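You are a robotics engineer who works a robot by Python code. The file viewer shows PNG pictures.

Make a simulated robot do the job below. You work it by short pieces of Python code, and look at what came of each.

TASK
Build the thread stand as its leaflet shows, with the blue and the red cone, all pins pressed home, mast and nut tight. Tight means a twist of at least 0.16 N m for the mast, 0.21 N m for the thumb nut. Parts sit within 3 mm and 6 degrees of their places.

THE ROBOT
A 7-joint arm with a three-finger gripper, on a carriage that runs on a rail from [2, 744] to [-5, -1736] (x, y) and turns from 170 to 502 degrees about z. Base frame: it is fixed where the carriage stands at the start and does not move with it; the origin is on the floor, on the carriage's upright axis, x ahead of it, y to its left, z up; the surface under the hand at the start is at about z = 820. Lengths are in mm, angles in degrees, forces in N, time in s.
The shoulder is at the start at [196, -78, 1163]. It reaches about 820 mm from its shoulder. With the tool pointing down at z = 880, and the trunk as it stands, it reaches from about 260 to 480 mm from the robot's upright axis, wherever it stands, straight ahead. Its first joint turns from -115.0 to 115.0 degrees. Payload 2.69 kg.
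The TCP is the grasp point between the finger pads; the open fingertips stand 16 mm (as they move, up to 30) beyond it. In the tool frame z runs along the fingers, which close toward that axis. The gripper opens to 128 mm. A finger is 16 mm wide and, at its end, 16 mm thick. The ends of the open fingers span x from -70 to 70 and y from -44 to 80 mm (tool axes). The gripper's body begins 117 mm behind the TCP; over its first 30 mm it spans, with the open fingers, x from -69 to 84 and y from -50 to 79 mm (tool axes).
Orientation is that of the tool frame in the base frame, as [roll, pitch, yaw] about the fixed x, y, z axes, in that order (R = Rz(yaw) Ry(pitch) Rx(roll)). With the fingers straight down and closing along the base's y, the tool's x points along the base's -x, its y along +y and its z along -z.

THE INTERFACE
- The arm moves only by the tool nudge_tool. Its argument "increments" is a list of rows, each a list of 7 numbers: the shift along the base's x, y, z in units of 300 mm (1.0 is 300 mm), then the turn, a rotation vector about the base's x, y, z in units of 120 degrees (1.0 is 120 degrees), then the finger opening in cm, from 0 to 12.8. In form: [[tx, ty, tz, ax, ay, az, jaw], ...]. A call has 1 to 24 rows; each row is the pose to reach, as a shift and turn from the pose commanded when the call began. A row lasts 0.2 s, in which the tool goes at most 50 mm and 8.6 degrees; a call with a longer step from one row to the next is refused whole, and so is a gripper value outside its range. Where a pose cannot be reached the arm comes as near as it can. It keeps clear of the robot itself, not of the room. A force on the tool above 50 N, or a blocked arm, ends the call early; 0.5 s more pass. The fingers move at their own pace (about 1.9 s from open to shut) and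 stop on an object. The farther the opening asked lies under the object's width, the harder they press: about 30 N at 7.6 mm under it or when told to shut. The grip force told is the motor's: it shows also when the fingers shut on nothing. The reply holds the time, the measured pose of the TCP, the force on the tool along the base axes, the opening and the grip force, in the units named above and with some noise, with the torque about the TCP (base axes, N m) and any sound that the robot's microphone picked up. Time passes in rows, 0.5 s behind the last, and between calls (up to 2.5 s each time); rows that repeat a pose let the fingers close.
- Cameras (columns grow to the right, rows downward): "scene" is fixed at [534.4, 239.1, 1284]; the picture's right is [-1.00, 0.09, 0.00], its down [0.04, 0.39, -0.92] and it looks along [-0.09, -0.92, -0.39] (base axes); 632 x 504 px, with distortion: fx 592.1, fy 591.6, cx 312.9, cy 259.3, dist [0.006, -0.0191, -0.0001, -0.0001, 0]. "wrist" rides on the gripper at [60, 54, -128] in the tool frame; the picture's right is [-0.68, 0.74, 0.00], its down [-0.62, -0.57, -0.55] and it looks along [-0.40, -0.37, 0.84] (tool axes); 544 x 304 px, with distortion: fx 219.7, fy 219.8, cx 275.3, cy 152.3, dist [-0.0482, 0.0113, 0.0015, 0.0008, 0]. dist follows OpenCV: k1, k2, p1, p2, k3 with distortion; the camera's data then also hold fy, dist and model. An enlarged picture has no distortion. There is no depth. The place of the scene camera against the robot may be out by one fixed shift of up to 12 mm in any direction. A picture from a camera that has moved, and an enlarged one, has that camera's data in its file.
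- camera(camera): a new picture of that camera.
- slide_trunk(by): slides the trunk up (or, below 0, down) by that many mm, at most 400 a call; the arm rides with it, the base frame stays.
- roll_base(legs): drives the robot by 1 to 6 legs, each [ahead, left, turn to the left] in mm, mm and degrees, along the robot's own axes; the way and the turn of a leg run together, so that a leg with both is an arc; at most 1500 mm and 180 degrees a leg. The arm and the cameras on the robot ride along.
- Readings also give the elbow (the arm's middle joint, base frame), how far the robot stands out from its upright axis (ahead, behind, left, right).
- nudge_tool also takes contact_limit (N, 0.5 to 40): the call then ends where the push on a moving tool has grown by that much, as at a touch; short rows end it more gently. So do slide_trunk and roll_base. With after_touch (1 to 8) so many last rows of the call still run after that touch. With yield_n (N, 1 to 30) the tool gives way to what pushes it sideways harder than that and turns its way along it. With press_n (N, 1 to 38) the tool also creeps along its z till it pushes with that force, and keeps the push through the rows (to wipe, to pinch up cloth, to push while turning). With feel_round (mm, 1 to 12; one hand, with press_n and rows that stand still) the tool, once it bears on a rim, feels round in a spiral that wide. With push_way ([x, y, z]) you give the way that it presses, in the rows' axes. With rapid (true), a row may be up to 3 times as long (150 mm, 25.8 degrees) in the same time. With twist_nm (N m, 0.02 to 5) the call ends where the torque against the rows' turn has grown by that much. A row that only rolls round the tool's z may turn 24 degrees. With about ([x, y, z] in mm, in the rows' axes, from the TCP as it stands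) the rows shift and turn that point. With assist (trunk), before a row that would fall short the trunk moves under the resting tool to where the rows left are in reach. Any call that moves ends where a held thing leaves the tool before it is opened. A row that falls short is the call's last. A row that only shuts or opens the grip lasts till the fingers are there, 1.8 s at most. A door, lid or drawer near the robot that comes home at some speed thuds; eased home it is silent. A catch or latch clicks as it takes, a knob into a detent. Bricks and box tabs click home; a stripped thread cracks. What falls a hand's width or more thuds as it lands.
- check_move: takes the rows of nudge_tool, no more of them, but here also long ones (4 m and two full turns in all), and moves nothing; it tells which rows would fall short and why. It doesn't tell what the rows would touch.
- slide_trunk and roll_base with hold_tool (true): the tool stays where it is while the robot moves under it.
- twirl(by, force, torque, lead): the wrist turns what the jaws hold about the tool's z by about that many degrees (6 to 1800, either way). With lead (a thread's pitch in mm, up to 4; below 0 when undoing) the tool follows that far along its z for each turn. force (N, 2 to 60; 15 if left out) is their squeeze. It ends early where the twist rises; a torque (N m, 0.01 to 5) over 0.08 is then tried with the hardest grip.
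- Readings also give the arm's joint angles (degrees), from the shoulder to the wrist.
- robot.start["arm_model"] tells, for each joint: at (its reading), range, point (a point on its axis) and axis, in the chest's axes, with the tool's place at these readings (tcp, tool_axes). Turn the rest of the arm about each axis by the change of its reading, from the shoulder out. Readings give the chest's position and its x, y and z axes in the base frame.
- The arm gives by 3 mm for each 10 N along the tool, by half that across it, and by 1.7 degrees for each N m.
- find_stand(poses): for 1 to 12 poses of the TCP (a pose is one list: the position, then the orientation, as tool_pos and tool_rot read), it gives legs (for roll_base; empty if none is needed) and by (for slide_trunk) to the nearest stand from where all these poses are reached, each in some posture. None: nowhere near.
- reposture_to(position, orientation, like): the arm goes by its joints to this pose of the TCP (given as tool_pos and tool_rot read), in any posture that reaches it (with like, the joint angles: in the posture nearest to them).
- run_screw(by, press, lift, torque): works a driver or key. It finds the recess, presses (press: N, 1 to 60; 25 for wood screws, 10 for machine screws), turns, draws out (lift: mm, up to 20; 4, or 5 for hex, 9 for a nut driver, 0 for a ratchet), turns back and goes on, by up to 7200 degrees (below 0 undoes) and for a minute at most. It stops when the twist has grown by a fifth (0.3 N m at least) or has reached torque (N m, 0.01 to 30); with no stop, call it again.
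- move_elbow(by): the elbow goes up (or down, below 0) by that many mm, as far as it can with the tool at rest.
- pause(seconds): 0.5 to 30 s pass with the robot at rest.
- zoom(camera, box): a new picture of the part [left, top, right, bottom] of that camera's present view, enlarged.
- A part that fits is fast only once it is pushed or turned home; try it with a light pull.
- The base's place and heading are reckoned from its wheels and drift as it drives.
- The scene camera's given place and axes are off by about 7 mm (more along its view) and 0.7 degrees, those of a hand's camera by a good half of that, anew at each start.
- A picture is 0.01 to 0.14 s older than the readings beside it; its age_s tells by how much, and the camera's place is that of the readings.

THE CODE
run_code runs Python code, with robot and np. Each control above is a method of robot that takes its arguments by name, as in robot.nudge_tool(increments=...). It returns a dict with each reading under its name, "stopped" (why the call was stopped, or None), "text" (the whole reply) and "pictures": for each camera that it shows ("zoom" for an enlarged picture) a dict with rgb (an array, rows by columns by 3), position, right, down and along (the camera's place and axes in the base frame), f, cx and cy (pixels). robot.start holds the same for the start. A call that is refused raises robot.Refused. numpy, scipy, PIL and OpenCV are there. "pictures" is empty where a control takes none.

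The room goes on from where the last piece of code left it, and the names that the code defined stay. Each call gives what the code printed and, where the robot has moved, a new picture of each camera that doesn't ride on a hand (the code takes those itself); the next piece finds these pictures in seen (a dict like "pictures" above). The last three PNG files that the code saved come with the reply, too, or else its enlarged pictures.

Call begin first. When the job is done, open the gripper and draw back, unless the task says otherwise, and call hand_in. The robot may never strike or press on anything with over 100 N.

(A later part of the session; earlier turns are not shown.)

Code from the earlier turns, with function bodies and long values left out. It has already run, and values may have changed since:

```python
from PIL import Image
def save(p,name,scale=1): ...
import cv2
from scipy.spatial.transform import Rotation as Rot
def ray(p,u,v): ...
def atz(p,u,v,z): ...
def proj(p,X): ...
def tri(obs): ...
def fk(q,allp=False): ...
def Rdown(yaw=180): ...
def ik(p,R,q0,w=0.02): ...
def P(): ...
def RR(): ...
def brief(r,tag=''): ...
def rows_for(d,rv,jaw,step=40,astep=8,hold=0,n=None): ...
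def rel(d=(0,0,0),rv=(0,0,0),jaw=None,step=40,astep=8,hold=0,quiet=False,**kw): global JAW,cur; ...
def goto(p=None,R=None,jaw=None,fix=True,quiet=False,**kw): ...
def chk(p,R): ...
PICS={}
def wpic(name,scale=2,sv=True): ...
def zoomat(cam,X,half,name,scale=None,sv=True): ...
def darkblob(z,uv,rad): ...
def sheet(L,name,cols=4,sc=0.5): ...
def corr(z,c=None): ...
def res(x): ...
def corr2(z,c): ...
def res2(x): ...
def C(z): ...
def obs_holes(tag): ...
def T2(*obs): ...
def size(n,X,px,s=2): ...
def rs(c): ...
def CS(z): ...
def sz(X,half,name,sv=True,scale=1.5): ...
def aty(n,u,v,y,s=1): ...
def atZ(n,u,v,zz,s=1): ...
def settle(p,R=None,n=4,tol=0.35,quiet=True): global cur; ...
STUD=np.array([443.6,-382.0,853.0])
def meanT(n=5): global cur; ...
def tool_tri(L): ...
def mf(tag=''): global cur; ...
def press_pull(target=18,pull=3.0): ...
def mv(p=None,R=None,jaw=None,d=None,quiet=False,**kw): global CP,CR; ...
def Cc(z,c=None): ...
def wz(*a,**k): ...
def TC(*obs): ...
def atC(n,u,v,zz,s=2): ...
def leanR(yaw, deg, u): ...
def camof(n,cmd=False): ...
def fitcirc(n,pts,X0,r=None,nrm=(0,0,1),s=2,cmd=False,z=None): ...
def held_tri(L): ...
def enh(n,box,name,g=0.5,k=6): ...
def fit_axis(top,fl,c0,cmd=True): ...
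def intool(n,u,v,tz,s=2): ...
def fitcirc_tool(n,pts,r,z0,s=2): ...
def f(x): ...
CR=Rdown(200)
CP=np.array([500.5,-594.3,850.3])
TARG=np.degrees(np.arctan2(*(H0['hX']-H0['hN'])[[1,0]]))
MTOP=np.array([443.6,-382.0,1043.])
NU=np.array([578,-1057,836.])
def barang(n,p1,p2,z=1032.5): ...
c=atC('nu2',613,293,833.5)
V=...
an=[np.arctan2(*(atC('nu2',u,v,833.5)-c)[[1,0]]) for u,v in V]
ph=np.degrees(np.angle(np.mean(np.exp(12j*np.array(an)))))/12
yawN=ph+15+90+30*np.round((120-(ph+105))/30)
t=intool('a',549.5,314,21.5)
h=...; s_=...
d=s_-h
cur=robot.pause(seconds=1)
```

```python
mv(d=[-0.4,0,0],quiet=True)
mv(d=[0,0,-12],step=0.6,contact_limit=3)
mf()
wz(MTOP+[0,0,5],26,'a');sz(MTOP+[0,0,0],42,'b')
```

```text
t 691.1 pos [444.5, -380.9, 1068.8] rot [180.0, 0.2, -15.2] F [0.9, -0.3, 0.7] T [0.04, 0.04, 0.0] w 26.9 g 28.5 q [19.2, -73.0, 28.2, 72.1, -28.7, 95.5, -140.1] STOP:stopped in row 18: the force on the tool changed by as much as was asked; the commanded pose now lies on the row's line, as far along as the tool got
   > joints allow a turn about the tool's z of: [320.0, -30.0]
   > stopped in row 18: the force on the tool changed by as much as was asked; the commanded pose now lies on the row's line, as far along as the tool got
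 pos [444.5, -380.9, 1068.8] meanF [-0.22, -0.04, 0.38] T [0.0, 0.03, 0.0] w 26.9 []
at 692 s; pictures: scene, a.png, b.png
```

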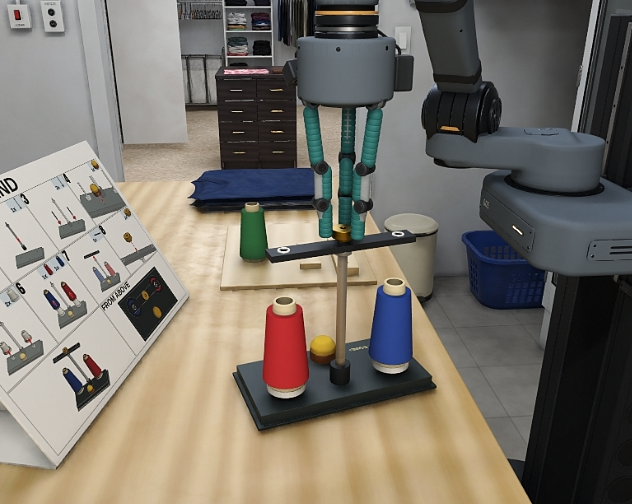

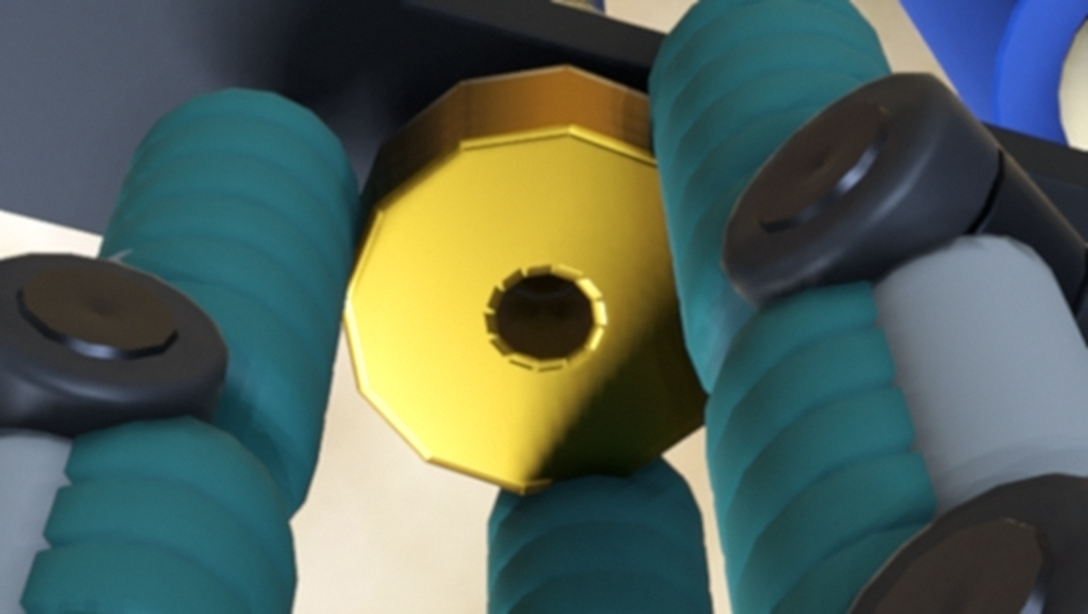

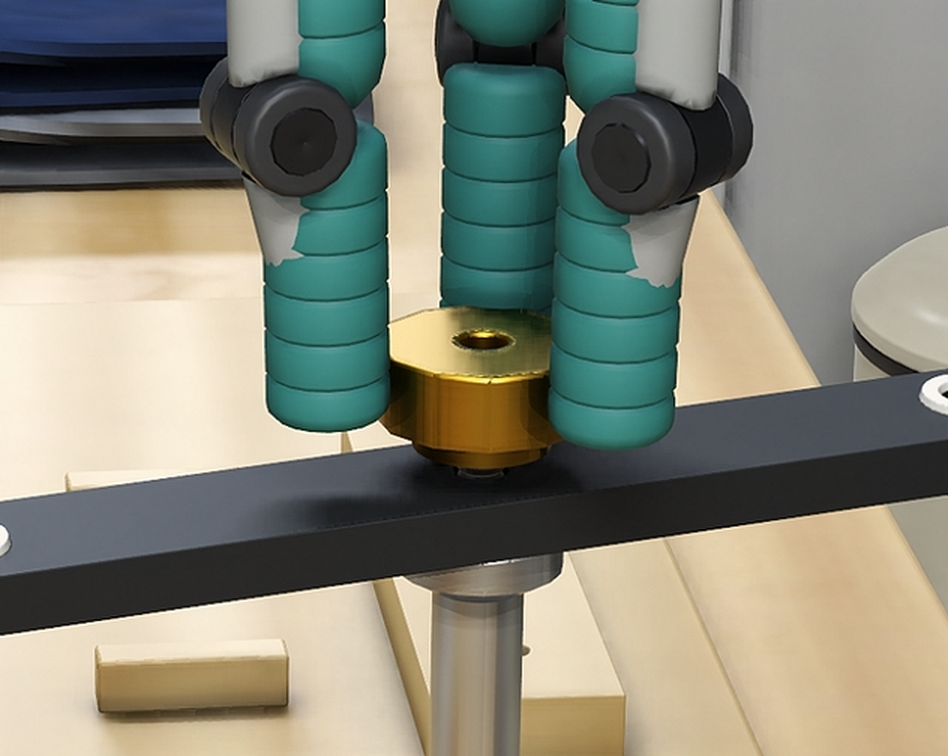

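```python
mv(d=[0,0,-0.6],quiet=True);mf('bear')
mv(CP+[0,0,-0.4],225,twist_nm=0.12);mf()
if not cur['stopped']:
    mv(CP+[0,0,-0.4],105,twist_nm=0.12);mf()
mv(d=[0,0,2.0],quiet=True);mf('pull')
mv(d=[0,0,-1.3],quiet=True);mf('rest')
sz(MTOP+[0,0,0],42,'b')
```

```text
bear pos [444.5, -380.9, 1068.8] meanF [-0.01, 0.18, 0.13] T [0.02, 0.04, -0.01] w 26.9 []
t 697.0 cmd [ 444.5 -380.9 1067.8] read-cmd [-1.  -1.   0.3] rot [-179.9, 0.2, -135.2] F [-0.5, -2.7, 1.1] w 26.9 g 28.7 q [20.3, -74.5, 28.6, 70.5, -29.5, 96.9, -20.2] []
 pos [443.5, -381.9, 1068.0] meanF [-0.41, -3.07, 2.05] T [-0.01, -0.03, 0.01] w 26.9 []
t 701.5 cmd [ 444.5 -380.9 1067.4] read-cmd [-1.3 -0.6 -0.3] rot [-179.9, 0.2, 104.8] F [-2.2, 0.6, 3.0] w 26.9 g 29.2 q [25.2, -79.6, 32.3, 64.4, -31.0, 100.6, 98.3] []
 pos [443.2, -381.6, 1067.1] meanF [-2.68, 0.43, 2.53] T [0.03, -0.04, 0.02] w 26.9 []
pull pos [443.2, -381.5, 1067.1] meanF [-2.8, 0.4, -1.95] T [0.03, -0.01, 0.02] w 26.9 []
rest pos [443.1, -381.5, 1067.1] meanF [-1.03, -0.25, -0.08] T [0.0, -0.05, -0.05] w 26.9 []
at 705 s; pictures: scene, b.png
```

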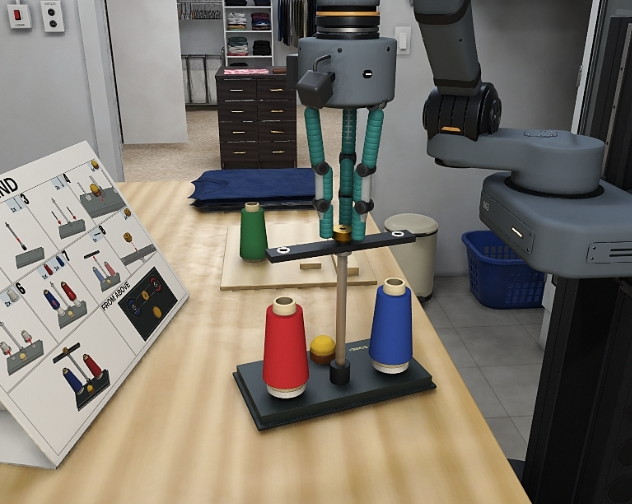

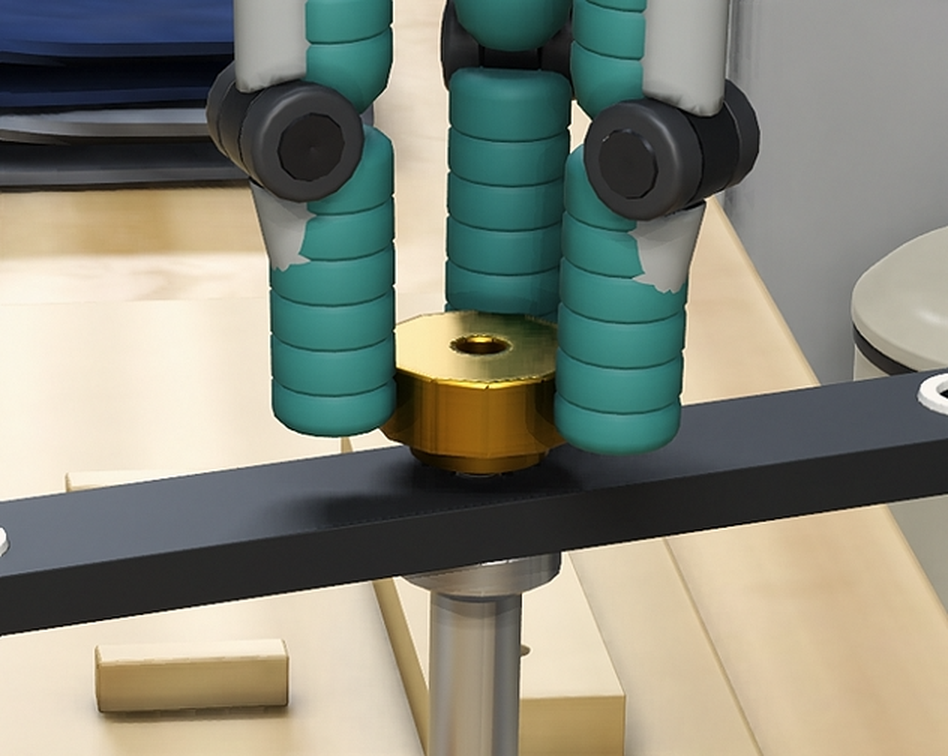

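```python
mv(d=[-0.3,0,0],quiet=True)
cur=robot.twirl(by=900,force=18,torque=0.3,lead=1.0);brief(cur)
JAW=cur['width'];CP=P();CR=RR()
sz(MTOP+[0,0,-10],66,'b')
```

```text
t 762.4 pos [443.7, -381.4, 1063.8] rot [-179.7, 0.4, 104.6] F [-0.3, 0.1, -0.4] T [0.01, -0.03, -0.01] w 40.5 g 0.2 q [-13.1, -33.0, 13.6, 95.3, -24.8, 84.9, 96.9] 
   > mean force: [-0.03, -0.1, 0.05]
   > fingers rolled: 900.0
   > strokes: 7
at 762 s; pictures: scene, b.png
```

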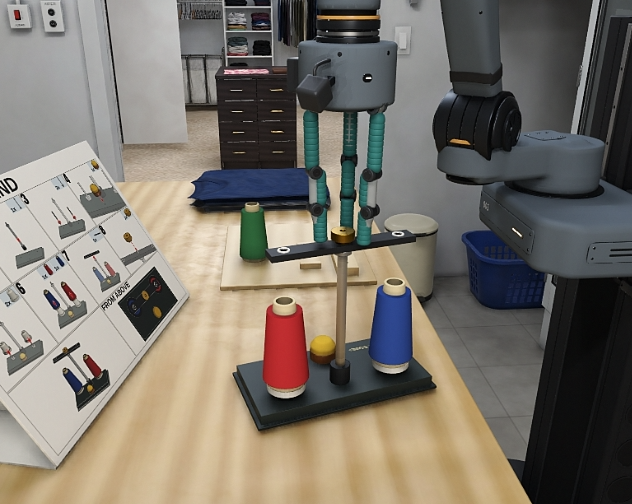

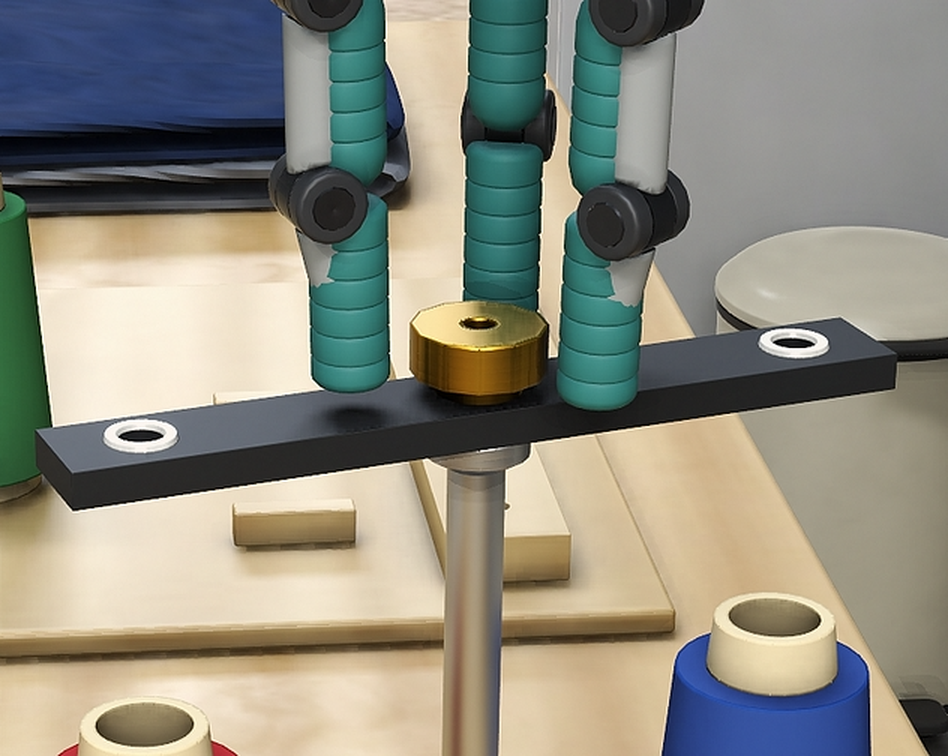

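```python
print('boss bottom',aty('b',478,404,-382+9,1.5),'nut top',aty('b',479,323,-382,1.5))
mv(d=[0,0,0.7],quiet=True)
cur=robot.twirl(by=600,force=18,torque=0.3,lead=1.0);brief(cur)
JAW=cur['width'];CP=P();CR=RR()
sz(MTOP+[0,0,-10],66,'b')
```

```text
boss bottom [ 443.89 -373.   1031.43] nut top [ 442.64 -382.   1045.49]
 t 796.3 pos [442.9, -382.2, 1063.9] rot [-179.3, 0.1, 132.6] F [0.5, -0.5, 0.3] T [0.0, 0.04, 0.02] w 40.5 g 0.0 q [-17.0, -27.2, 12.8, 96.4, -24.6, 84.8, 66.9] STOP:the twist at the wrist rose to the torque asked for
   > mean force: [-0.06, 0.26, 0.04]
   > fingers rolled: 321.0
   > strokes: 4
   > stopped: the twist at the wrist rose to the torque asked for
at 796 s; pictures: scene, b.png
```

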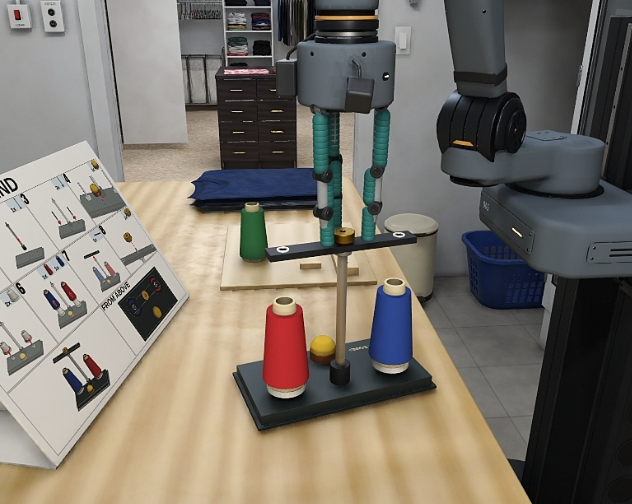

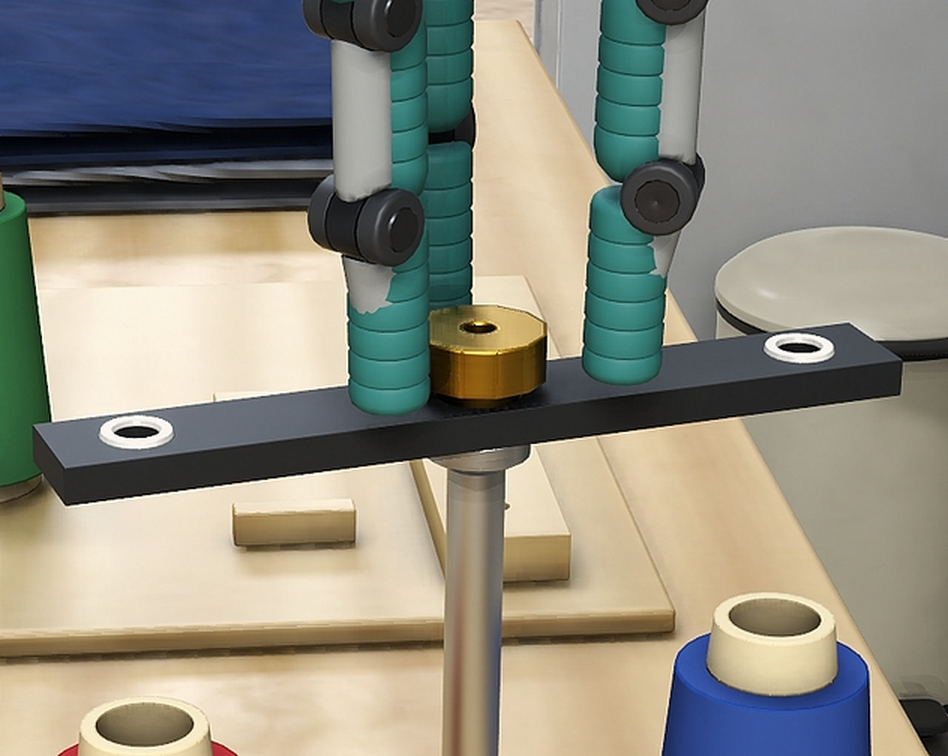

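```python
print(barang('b',(136,430),(799,346)),TARG)
print('boss bottom',aty('b',478,409,-382+9,1.5),'nut top',aty('b',479,327,-382,1.5))
sz([STUD[0],STUD[1],865],42,'a')
```

```text
(array([ 513.33, -363.41, 1032.5 ]), array([ 372.73, -396.21, 1032.5 ]), np.float64(13.133900916500904), np.float64(144.3754881528914)) 15.719037268528181
boss bottom [ 443.87 -373.   1030.34] nut top [ 442.63 -382.   1044.62]
at 796 s; pictures: a.png
```

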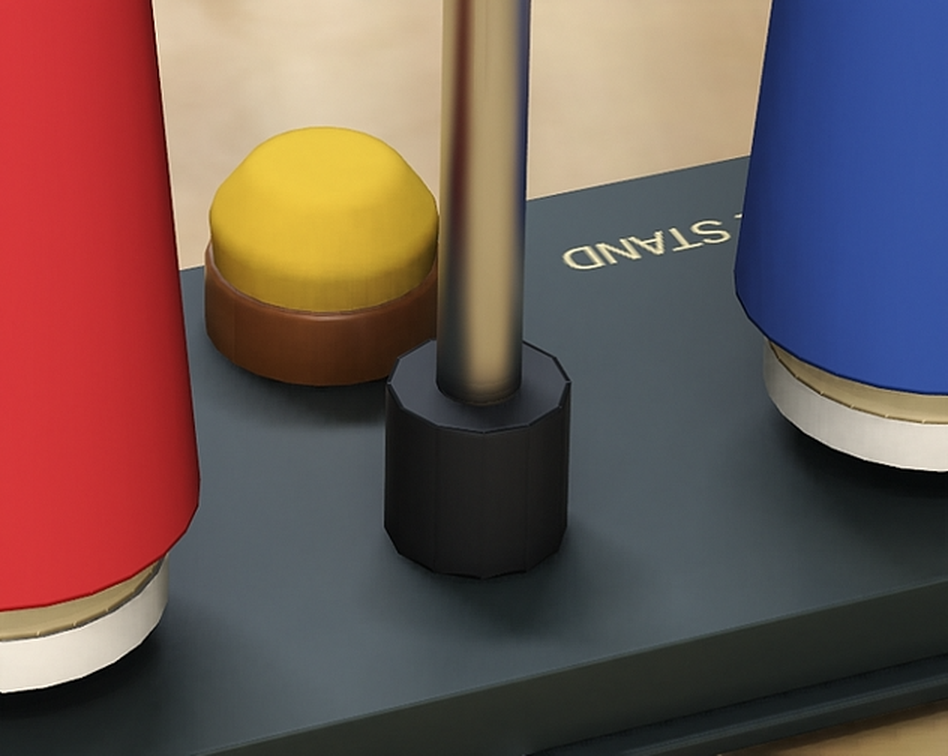

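```python
CR=Rot.from_euler('xyz',[-179.6,0.15,132.6],degrees=True).as_matrix()
CP=np.array([443.3,-381.8,1064.0])
mv(R=132.6,jaw=31,hold=2,quiet=True);mv(jaw=15,hold=3)
print(meanT())
for i in range(10):
    mv(R=132.6-0.5*(i+1),quiet=True)
    T,Fm=meanT(4);print(i,cur['tool_rot'],T,Fm)
    if T[2]>0.235: break
mv(jaw=42,hold=2)
sz(MTOP+[0,0,-10],66,'b')
mv(d=[0,0,55],step=10)
```

```text
t 798.4 cmd [ 443.3 -381.8 1064. ] read-cmd [-0.3 -0.6 -0.1] rot [-179.7, -0.3, 132.7] F [-0.1, -0.9, 0.1] w 26.9 g 29.9 q [-16.8, -27.3, 12.5, 96.9, -24.0, 84.1, 66.7] ['mean force: [0.04, -0.59, -0.26]']
(array([0.01, 0.03, 0.06]), array([ 0.06, -0.39,  0.04]))
0 [-179.6, -0.3, 132.4] [ 0.   -0.02  0.08] [-0.2  -0.37 -0.01]
1 [-179.6, -0.4, 131.8] [0.03 0.01 0.12] [-0.85 -0.54 -0.1 ]
2 [-179.5, -0.3, 131.5] [-0.   -0.    0.09] [-0.57 -0.56  0.18]
3 [-179.7, -0.3, 130.6] [ 0.01 -0.01  0.09] [-0.58 -0.45  0.07]
4 [-179.7, -0.3, 130.2] [-0.01 -0.02  0.1 ] [-0.94 -0.57  0.06]
5 [-179.6, -0.3, 129.8] [ 0.02 -0.01  0.09] [-0.47 -0.38 -0.08]
6 [-179.7, -0.3, 129.3] [0.02 0.01 0.1 ] [0.   0.02 0.05]
7 [-179.7, -0.3, 129.0] [-0.01  0.01  0.08] [-0.17 -0.04  0.21]
8 [-179.7, -0.3, 128.2] [-0.01  0.02  0.1 ] [ 0.16 -0.01  0.14]
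9 [-179.6, -0.2, 127.8] [ 0.18 -0.03  0.09] [0.04 0.06 2.49]
t 825.6 cmd [ 443.3 -381.8 1064. ] read-cmd [ 0.7 -1.3 -1.6] rot [-179.6, -0.2, 127.8] F [0.5, -0.3, 0.2] w 41.6 g 0.0 q [-17.4, -26.4, 12.4, 97.2, -23.9, 83.8, 71.6] ['mean force: [0.01, 0.02, 0.58]']
t 827.3 cmd [ 443.3 -381.8 1119. ] read-cmd [-0.6  1.5 -0.5] rot [-179.7, -0.3, 127.7] F [-0.2, 0.6, -0.7] w 41.6 g 0.1 q [-18.7, -24.6, 11.3, 85.1, -31.0, 101.1, 64.0] []
at 827 s; pictures: scene, b.png
```

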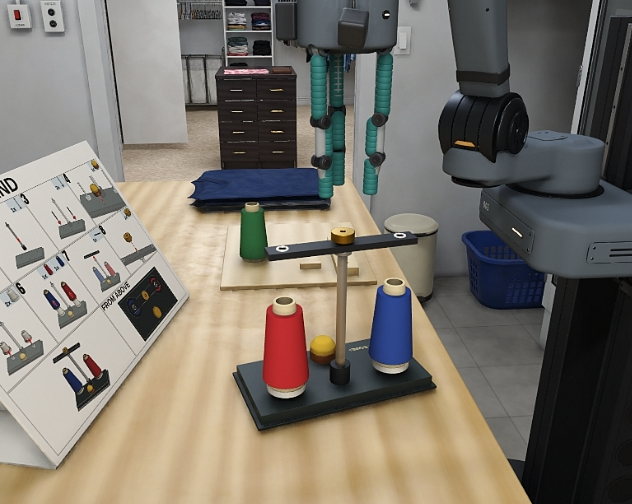

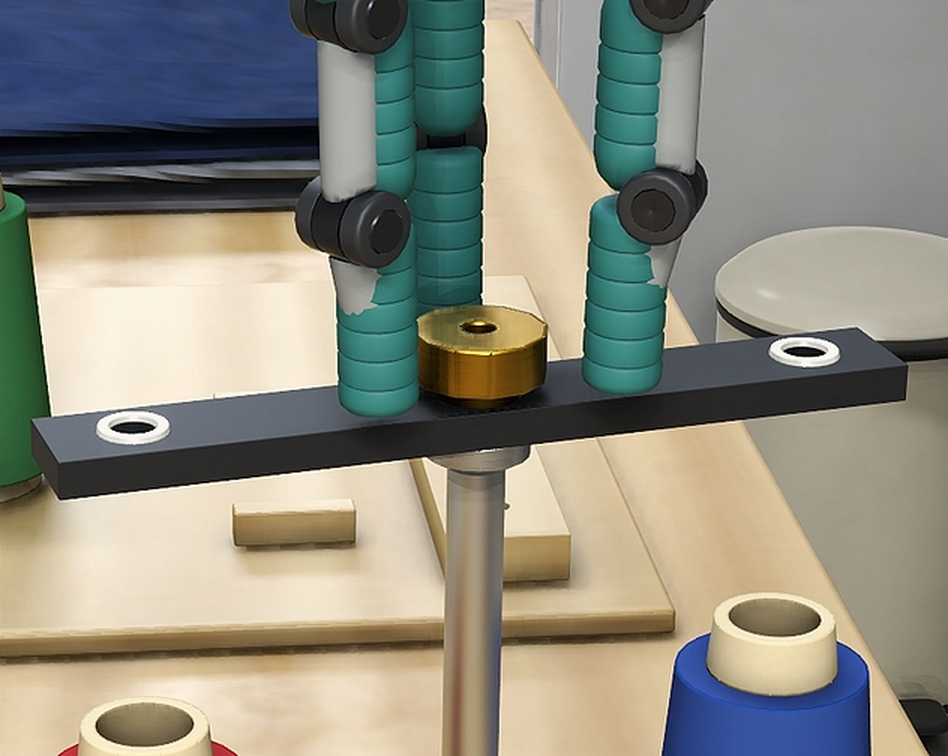

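```python
REF=PICS['b'];REFP=[(132/1.5,425/1.5),(804/1.5,350/1.5)]
def bar_now(name='bb',sv=False):
    z=sz(MTOP+[0,0,-10],66,name,sv=sv);es=[];sc=[]
    for (u,v) in REFP:
        iu,iv=int(round(u)),int(round(v));t=REF['rgb'][iv-9:iv+10,iu-22:iu+23]
        x0,y0=max(0,iu-75),iv-60;win=z['rgb'][y0:iv+60,x0:min(632,iu+75)]
        m=cv2.matchTemplate(win,t,cv2.TM_CCOEFF_NORMED);y,x=np.unravel_index(m.argmax(),m.shape)
        y=min(max(y,1),m.shape[0]-2);x=min(max(x,1),m.shape[1]-2)
        sx=(m[y,x-1]-m[y,x+1])/(2*(m[y,x-1]-2*m[y,x]+m[y,x+1]));sy=(m[y-1,x]-m[y+1,x])/(2*(m[y-1,x]-2*m[y,x]+m[y+1,x]))
        es.append(atZ(name,x0+x+sx+22+(u-iu),y0+y+sy+9+(v-iv),1032.5,1));sc.append(m.max())
    d=es[0]-es[1];return round(float(np.degrees(np.arctan2(d[1],d[0]))),2),np.round(sc,2)
print(bar_now())
sz([STUD[0],STUD[1],865],42,'a')
YAW=160.
mv([443.3,-381.8,1100],YAW,quiet=True);mv([443.0,-381.8,1064.5],YAW,step=6)
mv(jaw=31,hold=2,quiet=True);mv(jaw=15,hold=3)
print('gripped',meanT(),bar_now())
for i in range(10):
    YAW-=2;mv(R=YAW,quiet=True)
    T,Fm=meanT(4);b=bar_now();print(YAW,cur['tool_rot'],T,Fm,cur['width'],b)
    if T[2]>0.19: break
bar_now('b',True)
```

```text
(11.04, array([1., 1.], dtype=float32))
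t 830.1 cmd [ 443.  -381.8 1064.5] read-cmd [-0.1  1.5  0.3] rot [-179.4, -0.1, 159.8] F [0.2, 0.3, -0.2] w 41.6 g 0.1 q [-14.3, -31.1, 13.4, 95.4, -24.8, 85.1, 40.9] []
t 832.4 cmd [ 443.  -381.8 1064.5] read-cmd [-0.1  1.5  0.3] rot [-179.4, -0.2, 159.9] F [-0.7, -0.4, -1.1] w 26.4 g 30.2 q [-14.3, -31.1, 13.4, 95.4, -24.8, 85.1, 40.7] ['mean force: [-0.13, 0.07, 0.08]']
gripped (array([-0.03,  0.01,  0.09]), array([-0.16,  0.04,  0.17])) (10.98, array([0.98, 1.  ], dtype=float32))
158.0 [-179.4, -0.1, 158.0] [-0.03 -0.01  0.12] [-0.21  0.13  0.22] 26.4 (10.51, array([0.97, 0.95], dtype=float32))
156.0 [-179.4, 0.0, 156.2] [-0.02 -0.08  0.12] [2.17 0.1  0.14] 26.4 (9.98, array([0.96, 0.93], dtype=float32))
154.0 [-179.6, -0.1, 154.1] [0.   0.01 0.1 ] [ 0.43 -0.21  0.21] 26.4 (9.57, array([0.97, 0.98], dtype=float32))
152.0 [-179.5, -0.1, 152.2] [-0.01  0.01  0.11] [ 0.33 -0.08  0.23] 26.4 (9.08, array([0.99, 0.92], dtype=float32))
150.0 [-179.5, -0.3, 149.9] [0.   0.03 0.13] [0.12 0.67 0.17] 26.4 (8.57, array([0.99, 0.97], dtype=float32))
148.0 [-179.5, -0.2, 148.3] [-0.01  0.01  0.09] [0.19 0.24 0.1 ] 26.4 (8.13, array([0.92, 0.99], dtype=float32))
146.0 [-179.5, 0.0, 145.9] [ 0.01 -0.02  0.12] [2.32 0.47 0.6 ] 26.4 (7.44, array([0.93, 0.97], dtype=float32))
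144.0 [-179.6, -0.2, 144.1] [ 0.01 -0.    0.12] [1.53 2.27 0.51] 26.4 (7.08, array([0.95, 0.96], dtype=float32))
142.0 [-179.6, -0.1, 142.1] [0.   0.01 0.12] [3.14 1.78 0.93] 26.4 (6.49, array([0.98, 0.98], dtype=float32))
140.0 [-179.6, 0.0, 140.0] [ 0.01 -0.02  0.12] [2.96 0.67 0.72] 26.4 (5.98, array([0.96, 0.97], dtype=float32))
at 860 s; pictures: scene, a.png, b.png
```

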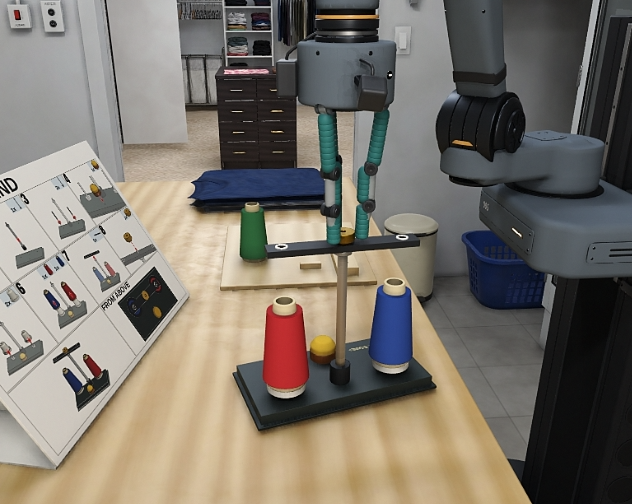

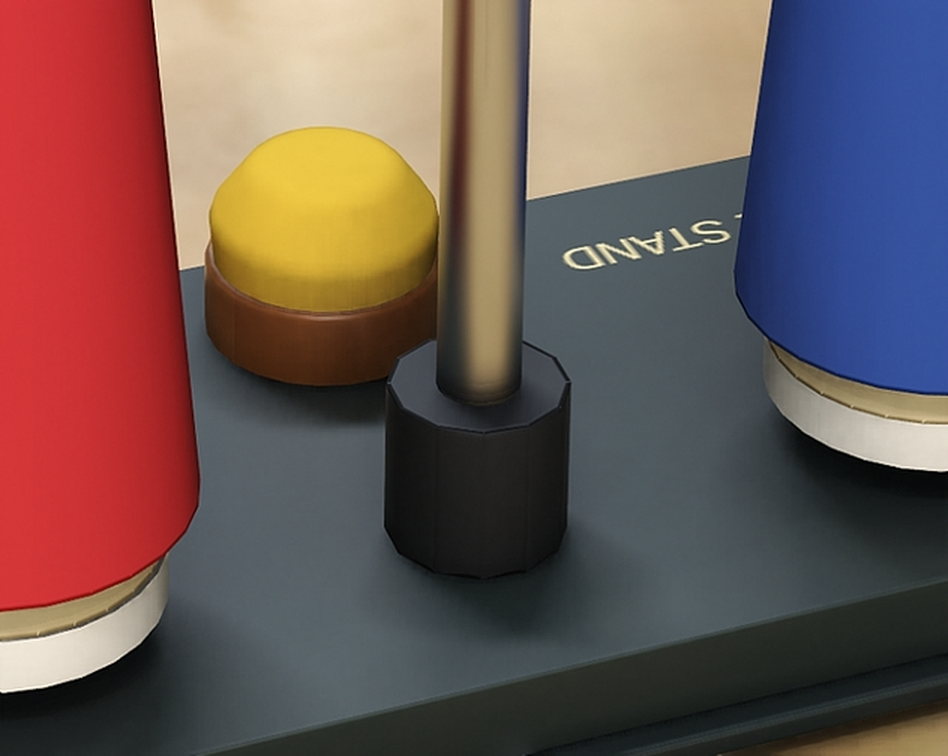

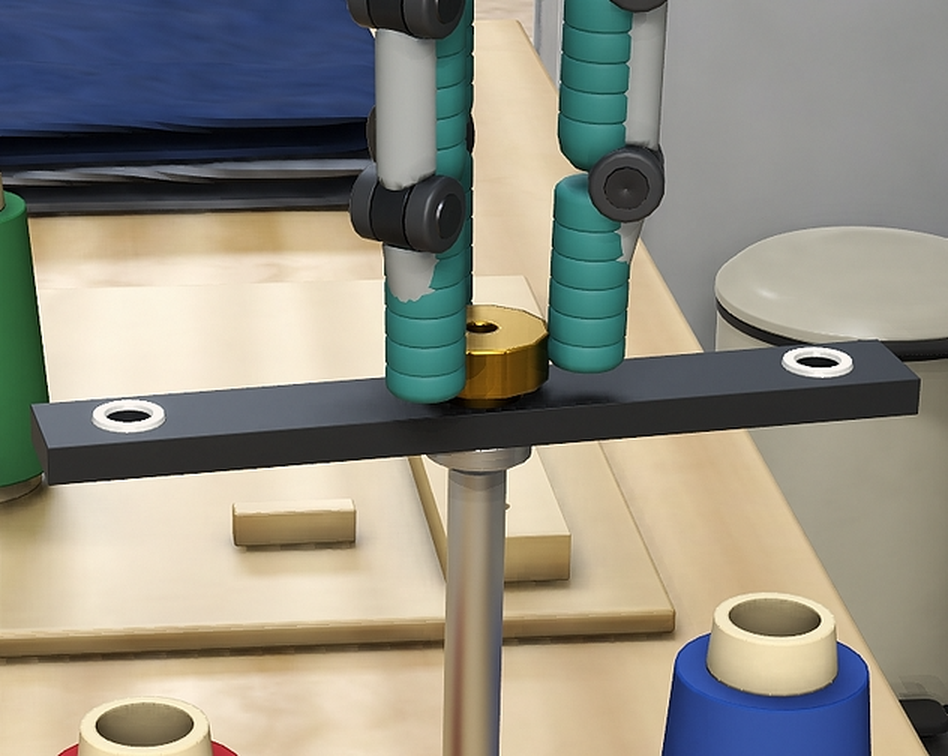

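```python
PICS['foot0']=PICS['a']
mv(d=[0.5,0.15,0.2],quiet=True);print(meanT(2))
sz([STUD[0],STUD[1],865],42,'a')
for i in range(8):
    YAW-=6;mv(R=YAW,quiet=True,astep=3)
    t0=cur['torque']
    T,Fm=meanT(5);b=bar_now();print(YAW,cur['tool_rot'],t0,T,Fm,cur['width'],b)
    if np.linalg.norm(Fm)>1.2: mv(d=Fm*[0.12,0.12,0.25],quiet=True)
    if T[2]>0.18: break
bar_now('b',True);sz([STUD[0],STUD[1],865],42,'c')
```

```text
(array([ 0.01, -0.03,  0.11]), array([1.72, 1.96, 0.78]))
134.0 [-179.8, -0.2, 134.1] [0.06, 0.0, 0.36] [0.04 0.01 0.12] [0.47 1.02 0.2 ] 26.4 (5.41, array([0.94, 0.93], dtype=float32))
128.0 [-179.7, -0.3, 128.3] [-0.01, -0.02, 0.46] [0.01 0.01 0.12] [0.14 0.09 0.19] 26.4 (4.62, array([0.94, 0.97], dtype=float32))
122.0 [-179.7, -0.2, 122.3] [0.01, -0.03, 0.36] [-0.01 -0.06  0.1 ] [ 0.43  0.07 -0.12] 26.4 (3.96, array([0.94, 0.97], dtype=float32))
116.0 [-180.0, -0.1, 116.3] [0.02, -0.06, 0.38] [ 0.04 -0.08  0.12] [ 2.58  1.6  -0.12] 25.5 (3.19, array([0.97, 0.95], dtype=float32))
110.0 [-179.9, -0.1, 110.0] [-0.01, -0.05, 0.32] [-0.02  0.01  0.12] [ 0.51 -0.6   0.27] 26.5 (2.55, array([0.96, 0.97], dtype=float32))
104.0 [-179.7, -0.1, 104.1] [-0.02, -0.06, 0.4] [-0.01 -0.02  0.15] [ 2.36 -0.64 -0.16] 26.5 (1.79, array([0.97, 0.97], dtype=float32))
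98.0 [-179.7, 0.2, 98.1] [-0.06, 0.01, 0.45] [-0.06 -0.04  0.16] [ 1.5  -2.32 -0.09] 26.5 (1.04, array([0.97, 0.94], dtype=float32))
92.0 [-179.7, 0.0, 92.0] [-0.02, -0.04, 0.4] [0.   0.   0.13] [-0.38 -0.38 -0.11] 26.5 (0.45, array([0.97, 0.96], dtype=float32))
at 889 s; pictures: scene, a.png, b.png, c.png
```

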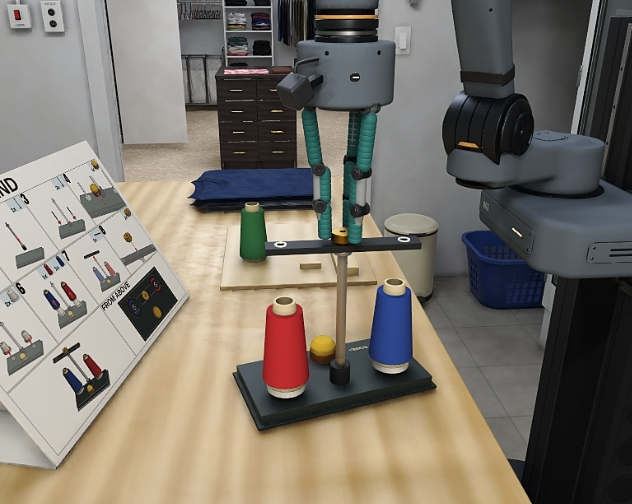

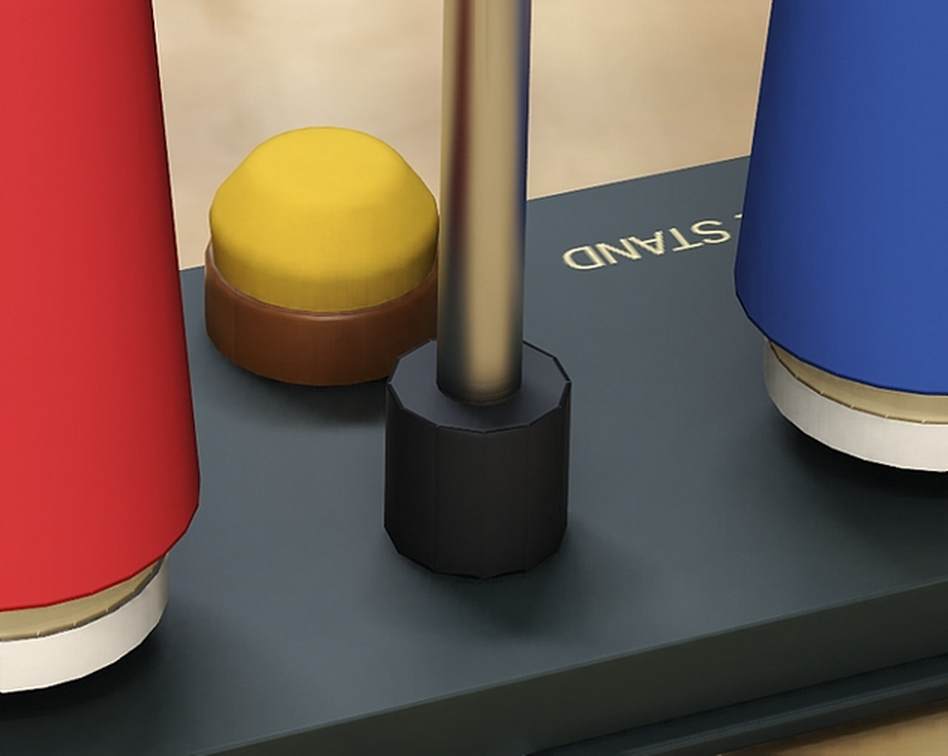

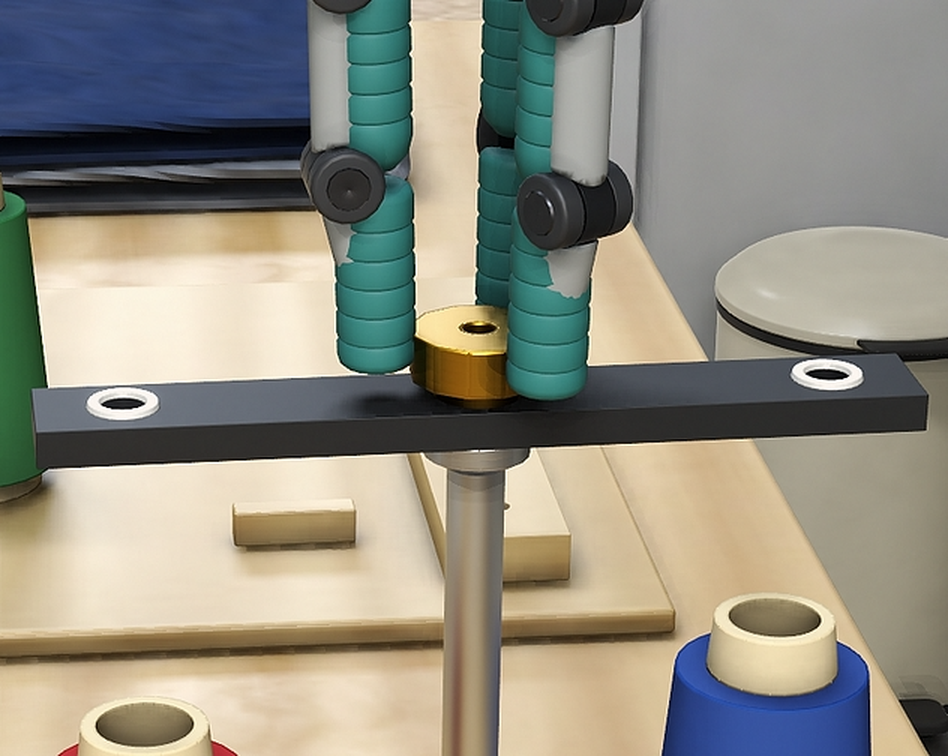

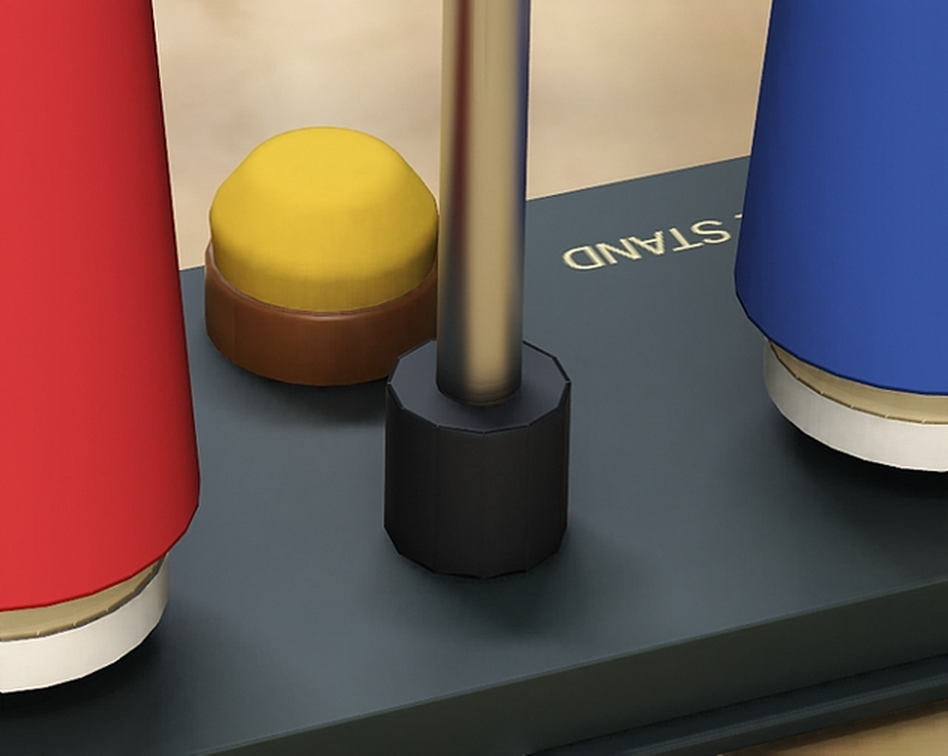

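```python
def tlog(n):
    global cur
    out=[]
    for i in range(n):
        cur=robot.pause(seconds=0.5);out.append(cur['torque'][2])
    return out
print('rest',tlog(6),bar_now())
NT=np.array([443.3,-381.8,1042.])
wz(NT,26,'n0',sv=False)
YAW-=6;mv(R=YAW,quiet=True,astep=3);print(cur['torque'],bar_now())
wz(NT,26,'n1',sv=False)
print(tlog(14),bar_now())
wz(NT,26,'n2',sv=False)
Image.fromarray(np.vstack([PICS[k]['rgb'] for k in('n0','n1','n2')])).resize((816,1381),Image.LANCZOS).save('a.png')
print([ (PICS[k]['cx'],PICS[k]['cy']) for k in('n0','n1','n2')])
```

```text
rest [0.1, 0.13, 0.16, 0.13, 0.1, 0.13] (0.48, array([0.97, 0.96], dtype=float32))
[-0.05, 0.05, 0.32] (0.27, array([0.96, 0.92], dtype=float32))
[0.18, 0.14, 0.11, 0.11, 0.11, 0.14, 0.13, 0.13, 0.1, 0.13, 0.11, 0.12, 0.12, 0.12] (0.05, array([0.91, 0.92], dtype=float32))
[(259.2, 307.3), (259.2, 307.3), (259.2, 307.3)]
at 900 s; pictures: scene, a.png
```

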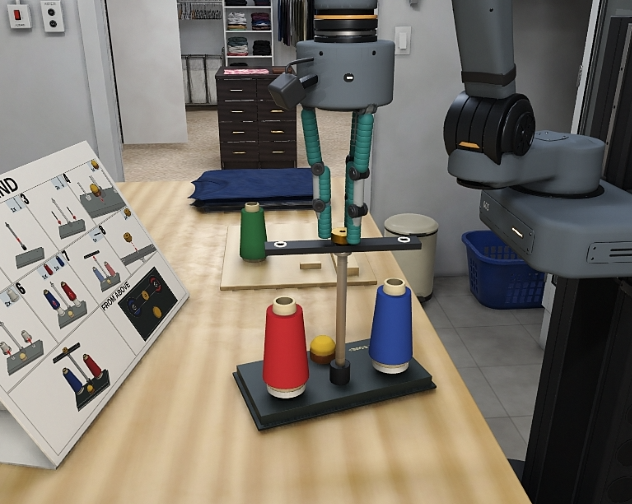

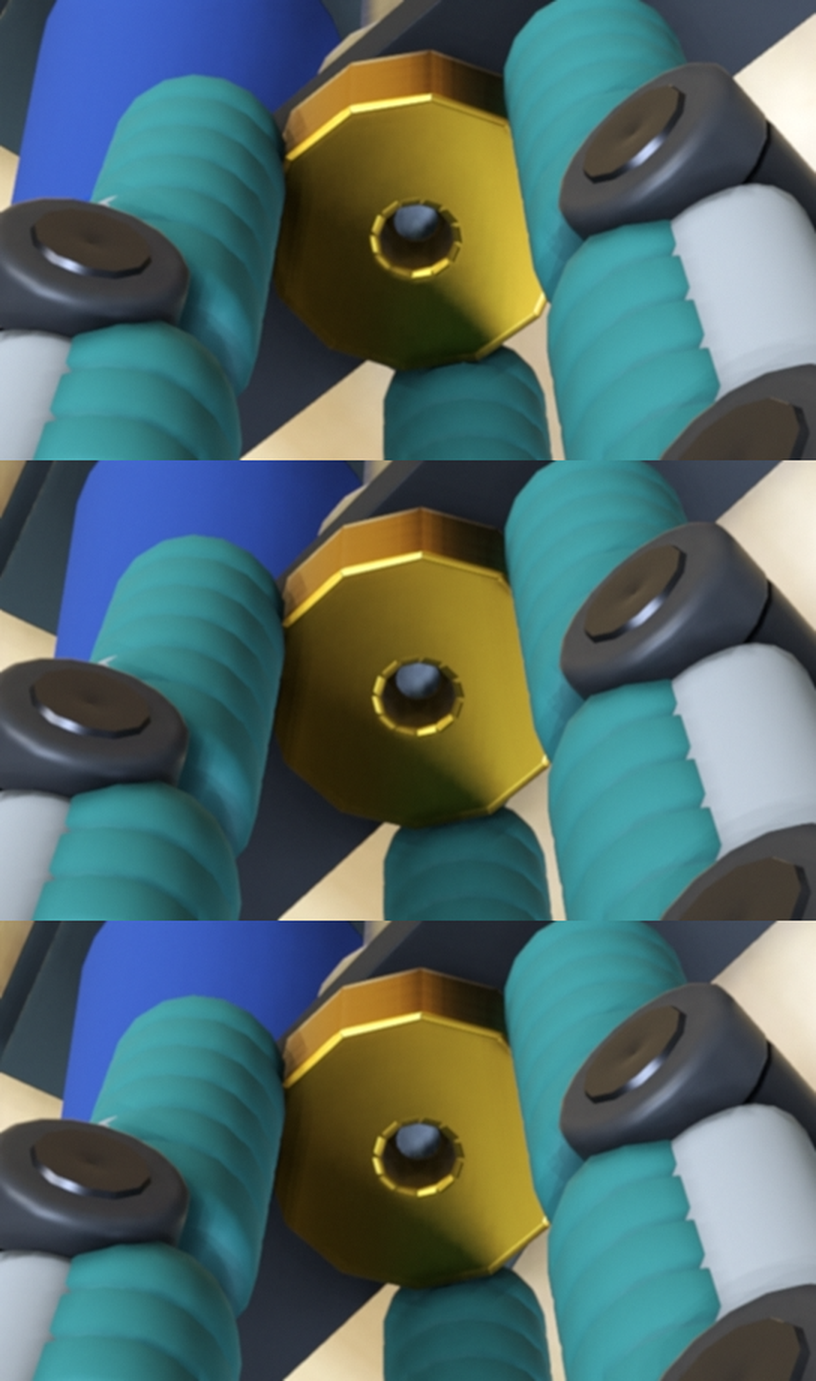

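```python
HEARD=[]
_nt=robot.nudge_tool
mv(jaw=42,hold=2)
mv(d=[0,0,45],step=10)
CR=RR();
mv([525,-430,1100],90,jaw=6,hold=2)
def nutpic(name): return sz([443.3,-381.8,1036],20,name,sv=False)
def footpic(name): return sz([STUD[0],STUD[1],858],20,name,sv=False)
nutpic('k0');footpic('f0');b0=bar_now();print(b0)
mv([525,-422,1046],90,step=10)
for i in range(16):
    mv(d=[0,1.0 if i>5 else 1.5,0],quiet=True)
    cur=robot.pause(seconds=1.5);f=cur['mean force'];print(CP,f,bar_now())
    if f[1]<-2.0: break
nutpic('k1');footpic('f1')
Image.fromarray(np.vstack([np.hstack([PICS[k]['rgb'] for k in r]) for r in (('k0','k1'),('f0','f1'))])).save('a.png')
```

```text
t 901.0 cmd [ 444.27 -381.81 1064.61] read-cmd [ 0.83 -0.29 -0.41] rot [-179.5, -0.2, 85.9] F [-0.5, -0.2, 0.2] w 41.8 g 0.1 q [-22.9, -18.0, 11.3, 98.4, -23.5, 83.6, 110.5] ['mean force: [-0.09, -0.31, 0.0]']
t 902.4 cmd [ 444.27 -381.81 1109.61] read-cmd [ 0.13 -0.49 -0.21] rot [-179.5, -0.3, 86.0] F [0.4, -0.3, 0.3] w 41.8 g 0.0 q [-23.4, -17.3, 10.3, 88.8, -29.1, 97.4, 104.8] []
t 903.6 cmd [ 525. -430. 1100.] read-cmd [-1.9  0.1 -0.7] rot [179.8, 0.3, 89.8] F [0.0, 0.2, 0.1] w 5.2 g 0.1 q [-16.6, -13.4, 19.3, 78.1, -31.0, 99.6, 89.5] ['mean force: [0.46, -0.13, 0.03]']
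(-0.13, array([0.94, 0.94], dtype=float32))
t 905.3 cmd [ 525. -422. 1046.] read-cmd [-1.   1.1 -1. ] rot [179.8, 0.3, 89.8] F [0.2, 0.5, 0.6] w 5.2 g 0.1 q [-17.0, -14.1, 21.2, 88.4, -24.6, 83.7, 97.2] []
[ 525.  -420.5 1046. ] [-0.09, 0.03, -0.07] (-0.1, array([0.9 , 0.94], dtype=float32))
[ 525. -419. 1046.] [0.11, 0.08, 0.11] (-0.1, array([0.9 , 0.94], dtype=float32))
[ 525.  -417.5 1046. ] [0.17, -0.09, 0.3] (-0.1, array([0.9 , 0.94], dtype=float32))
[ 525. -416. 1046.] [0.12, 0.12, 0.17] (-0.1, array([0.9 , 0.94], dtype=float32))
[ 525.  -414.5 1046. ] [-0.18, 0.0, 0.12] (-0.1, array([0.9 , 0.94], dtype=float32))
[ 525. -413. 1046.] [0.11, -0.09, 0.06] (-0.1, array([0.9 , 0.94], dtype=float32))
[ 525. -412. 1046.] [-0.26, -0.09, 0.06] (-0.1, array([0.9 , 0.94], dtype=float32))
[ 525. -411. 1046.] [-0.02, 0.07, -0.2] (-0.1, array([0.9 , 0.94], dtype=float32))
[ 525. -410. 1046.] [-0.1, -0.52, -0.11] (0.01, array([0.91, 0.95], dtype=float32))
[ 525. -409. 1046.] [-0.06, -1.23, -0.23] (0.45, array([0.88, 0.9 ], dtype=float32))
[ 525. -408. 1046.] [-0.37, -1.49, -0.28] (1.01, array([0.87, 0.94], dtype=float32))
[ 525. -407. 1046.] [-0.17, -0.85, -0.16] (1.62, array([0.88, 0.96], dtype=float32))
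[ 525. -406. 1046.] [-0.49, -1.2, -0.31] (2.32, array([0.87, 0.97], dtype=float32))
[ 525. -405. 1046.] [-0.52, -1.13, -0.09] (3.09, array([0.91, 0.96], dtype=float32))
[ 525. -404. 1046.] [0.65, -0.76, -0.1] (3.4, array([0.93, 0.94], dtype=float32))
[ 525. -403. 1046.] [-0.07, -1.07, -0.04] (3.95, array([0.93, 0.92], dtype=float32))
at 937 s; pictures: scene, a.png
```

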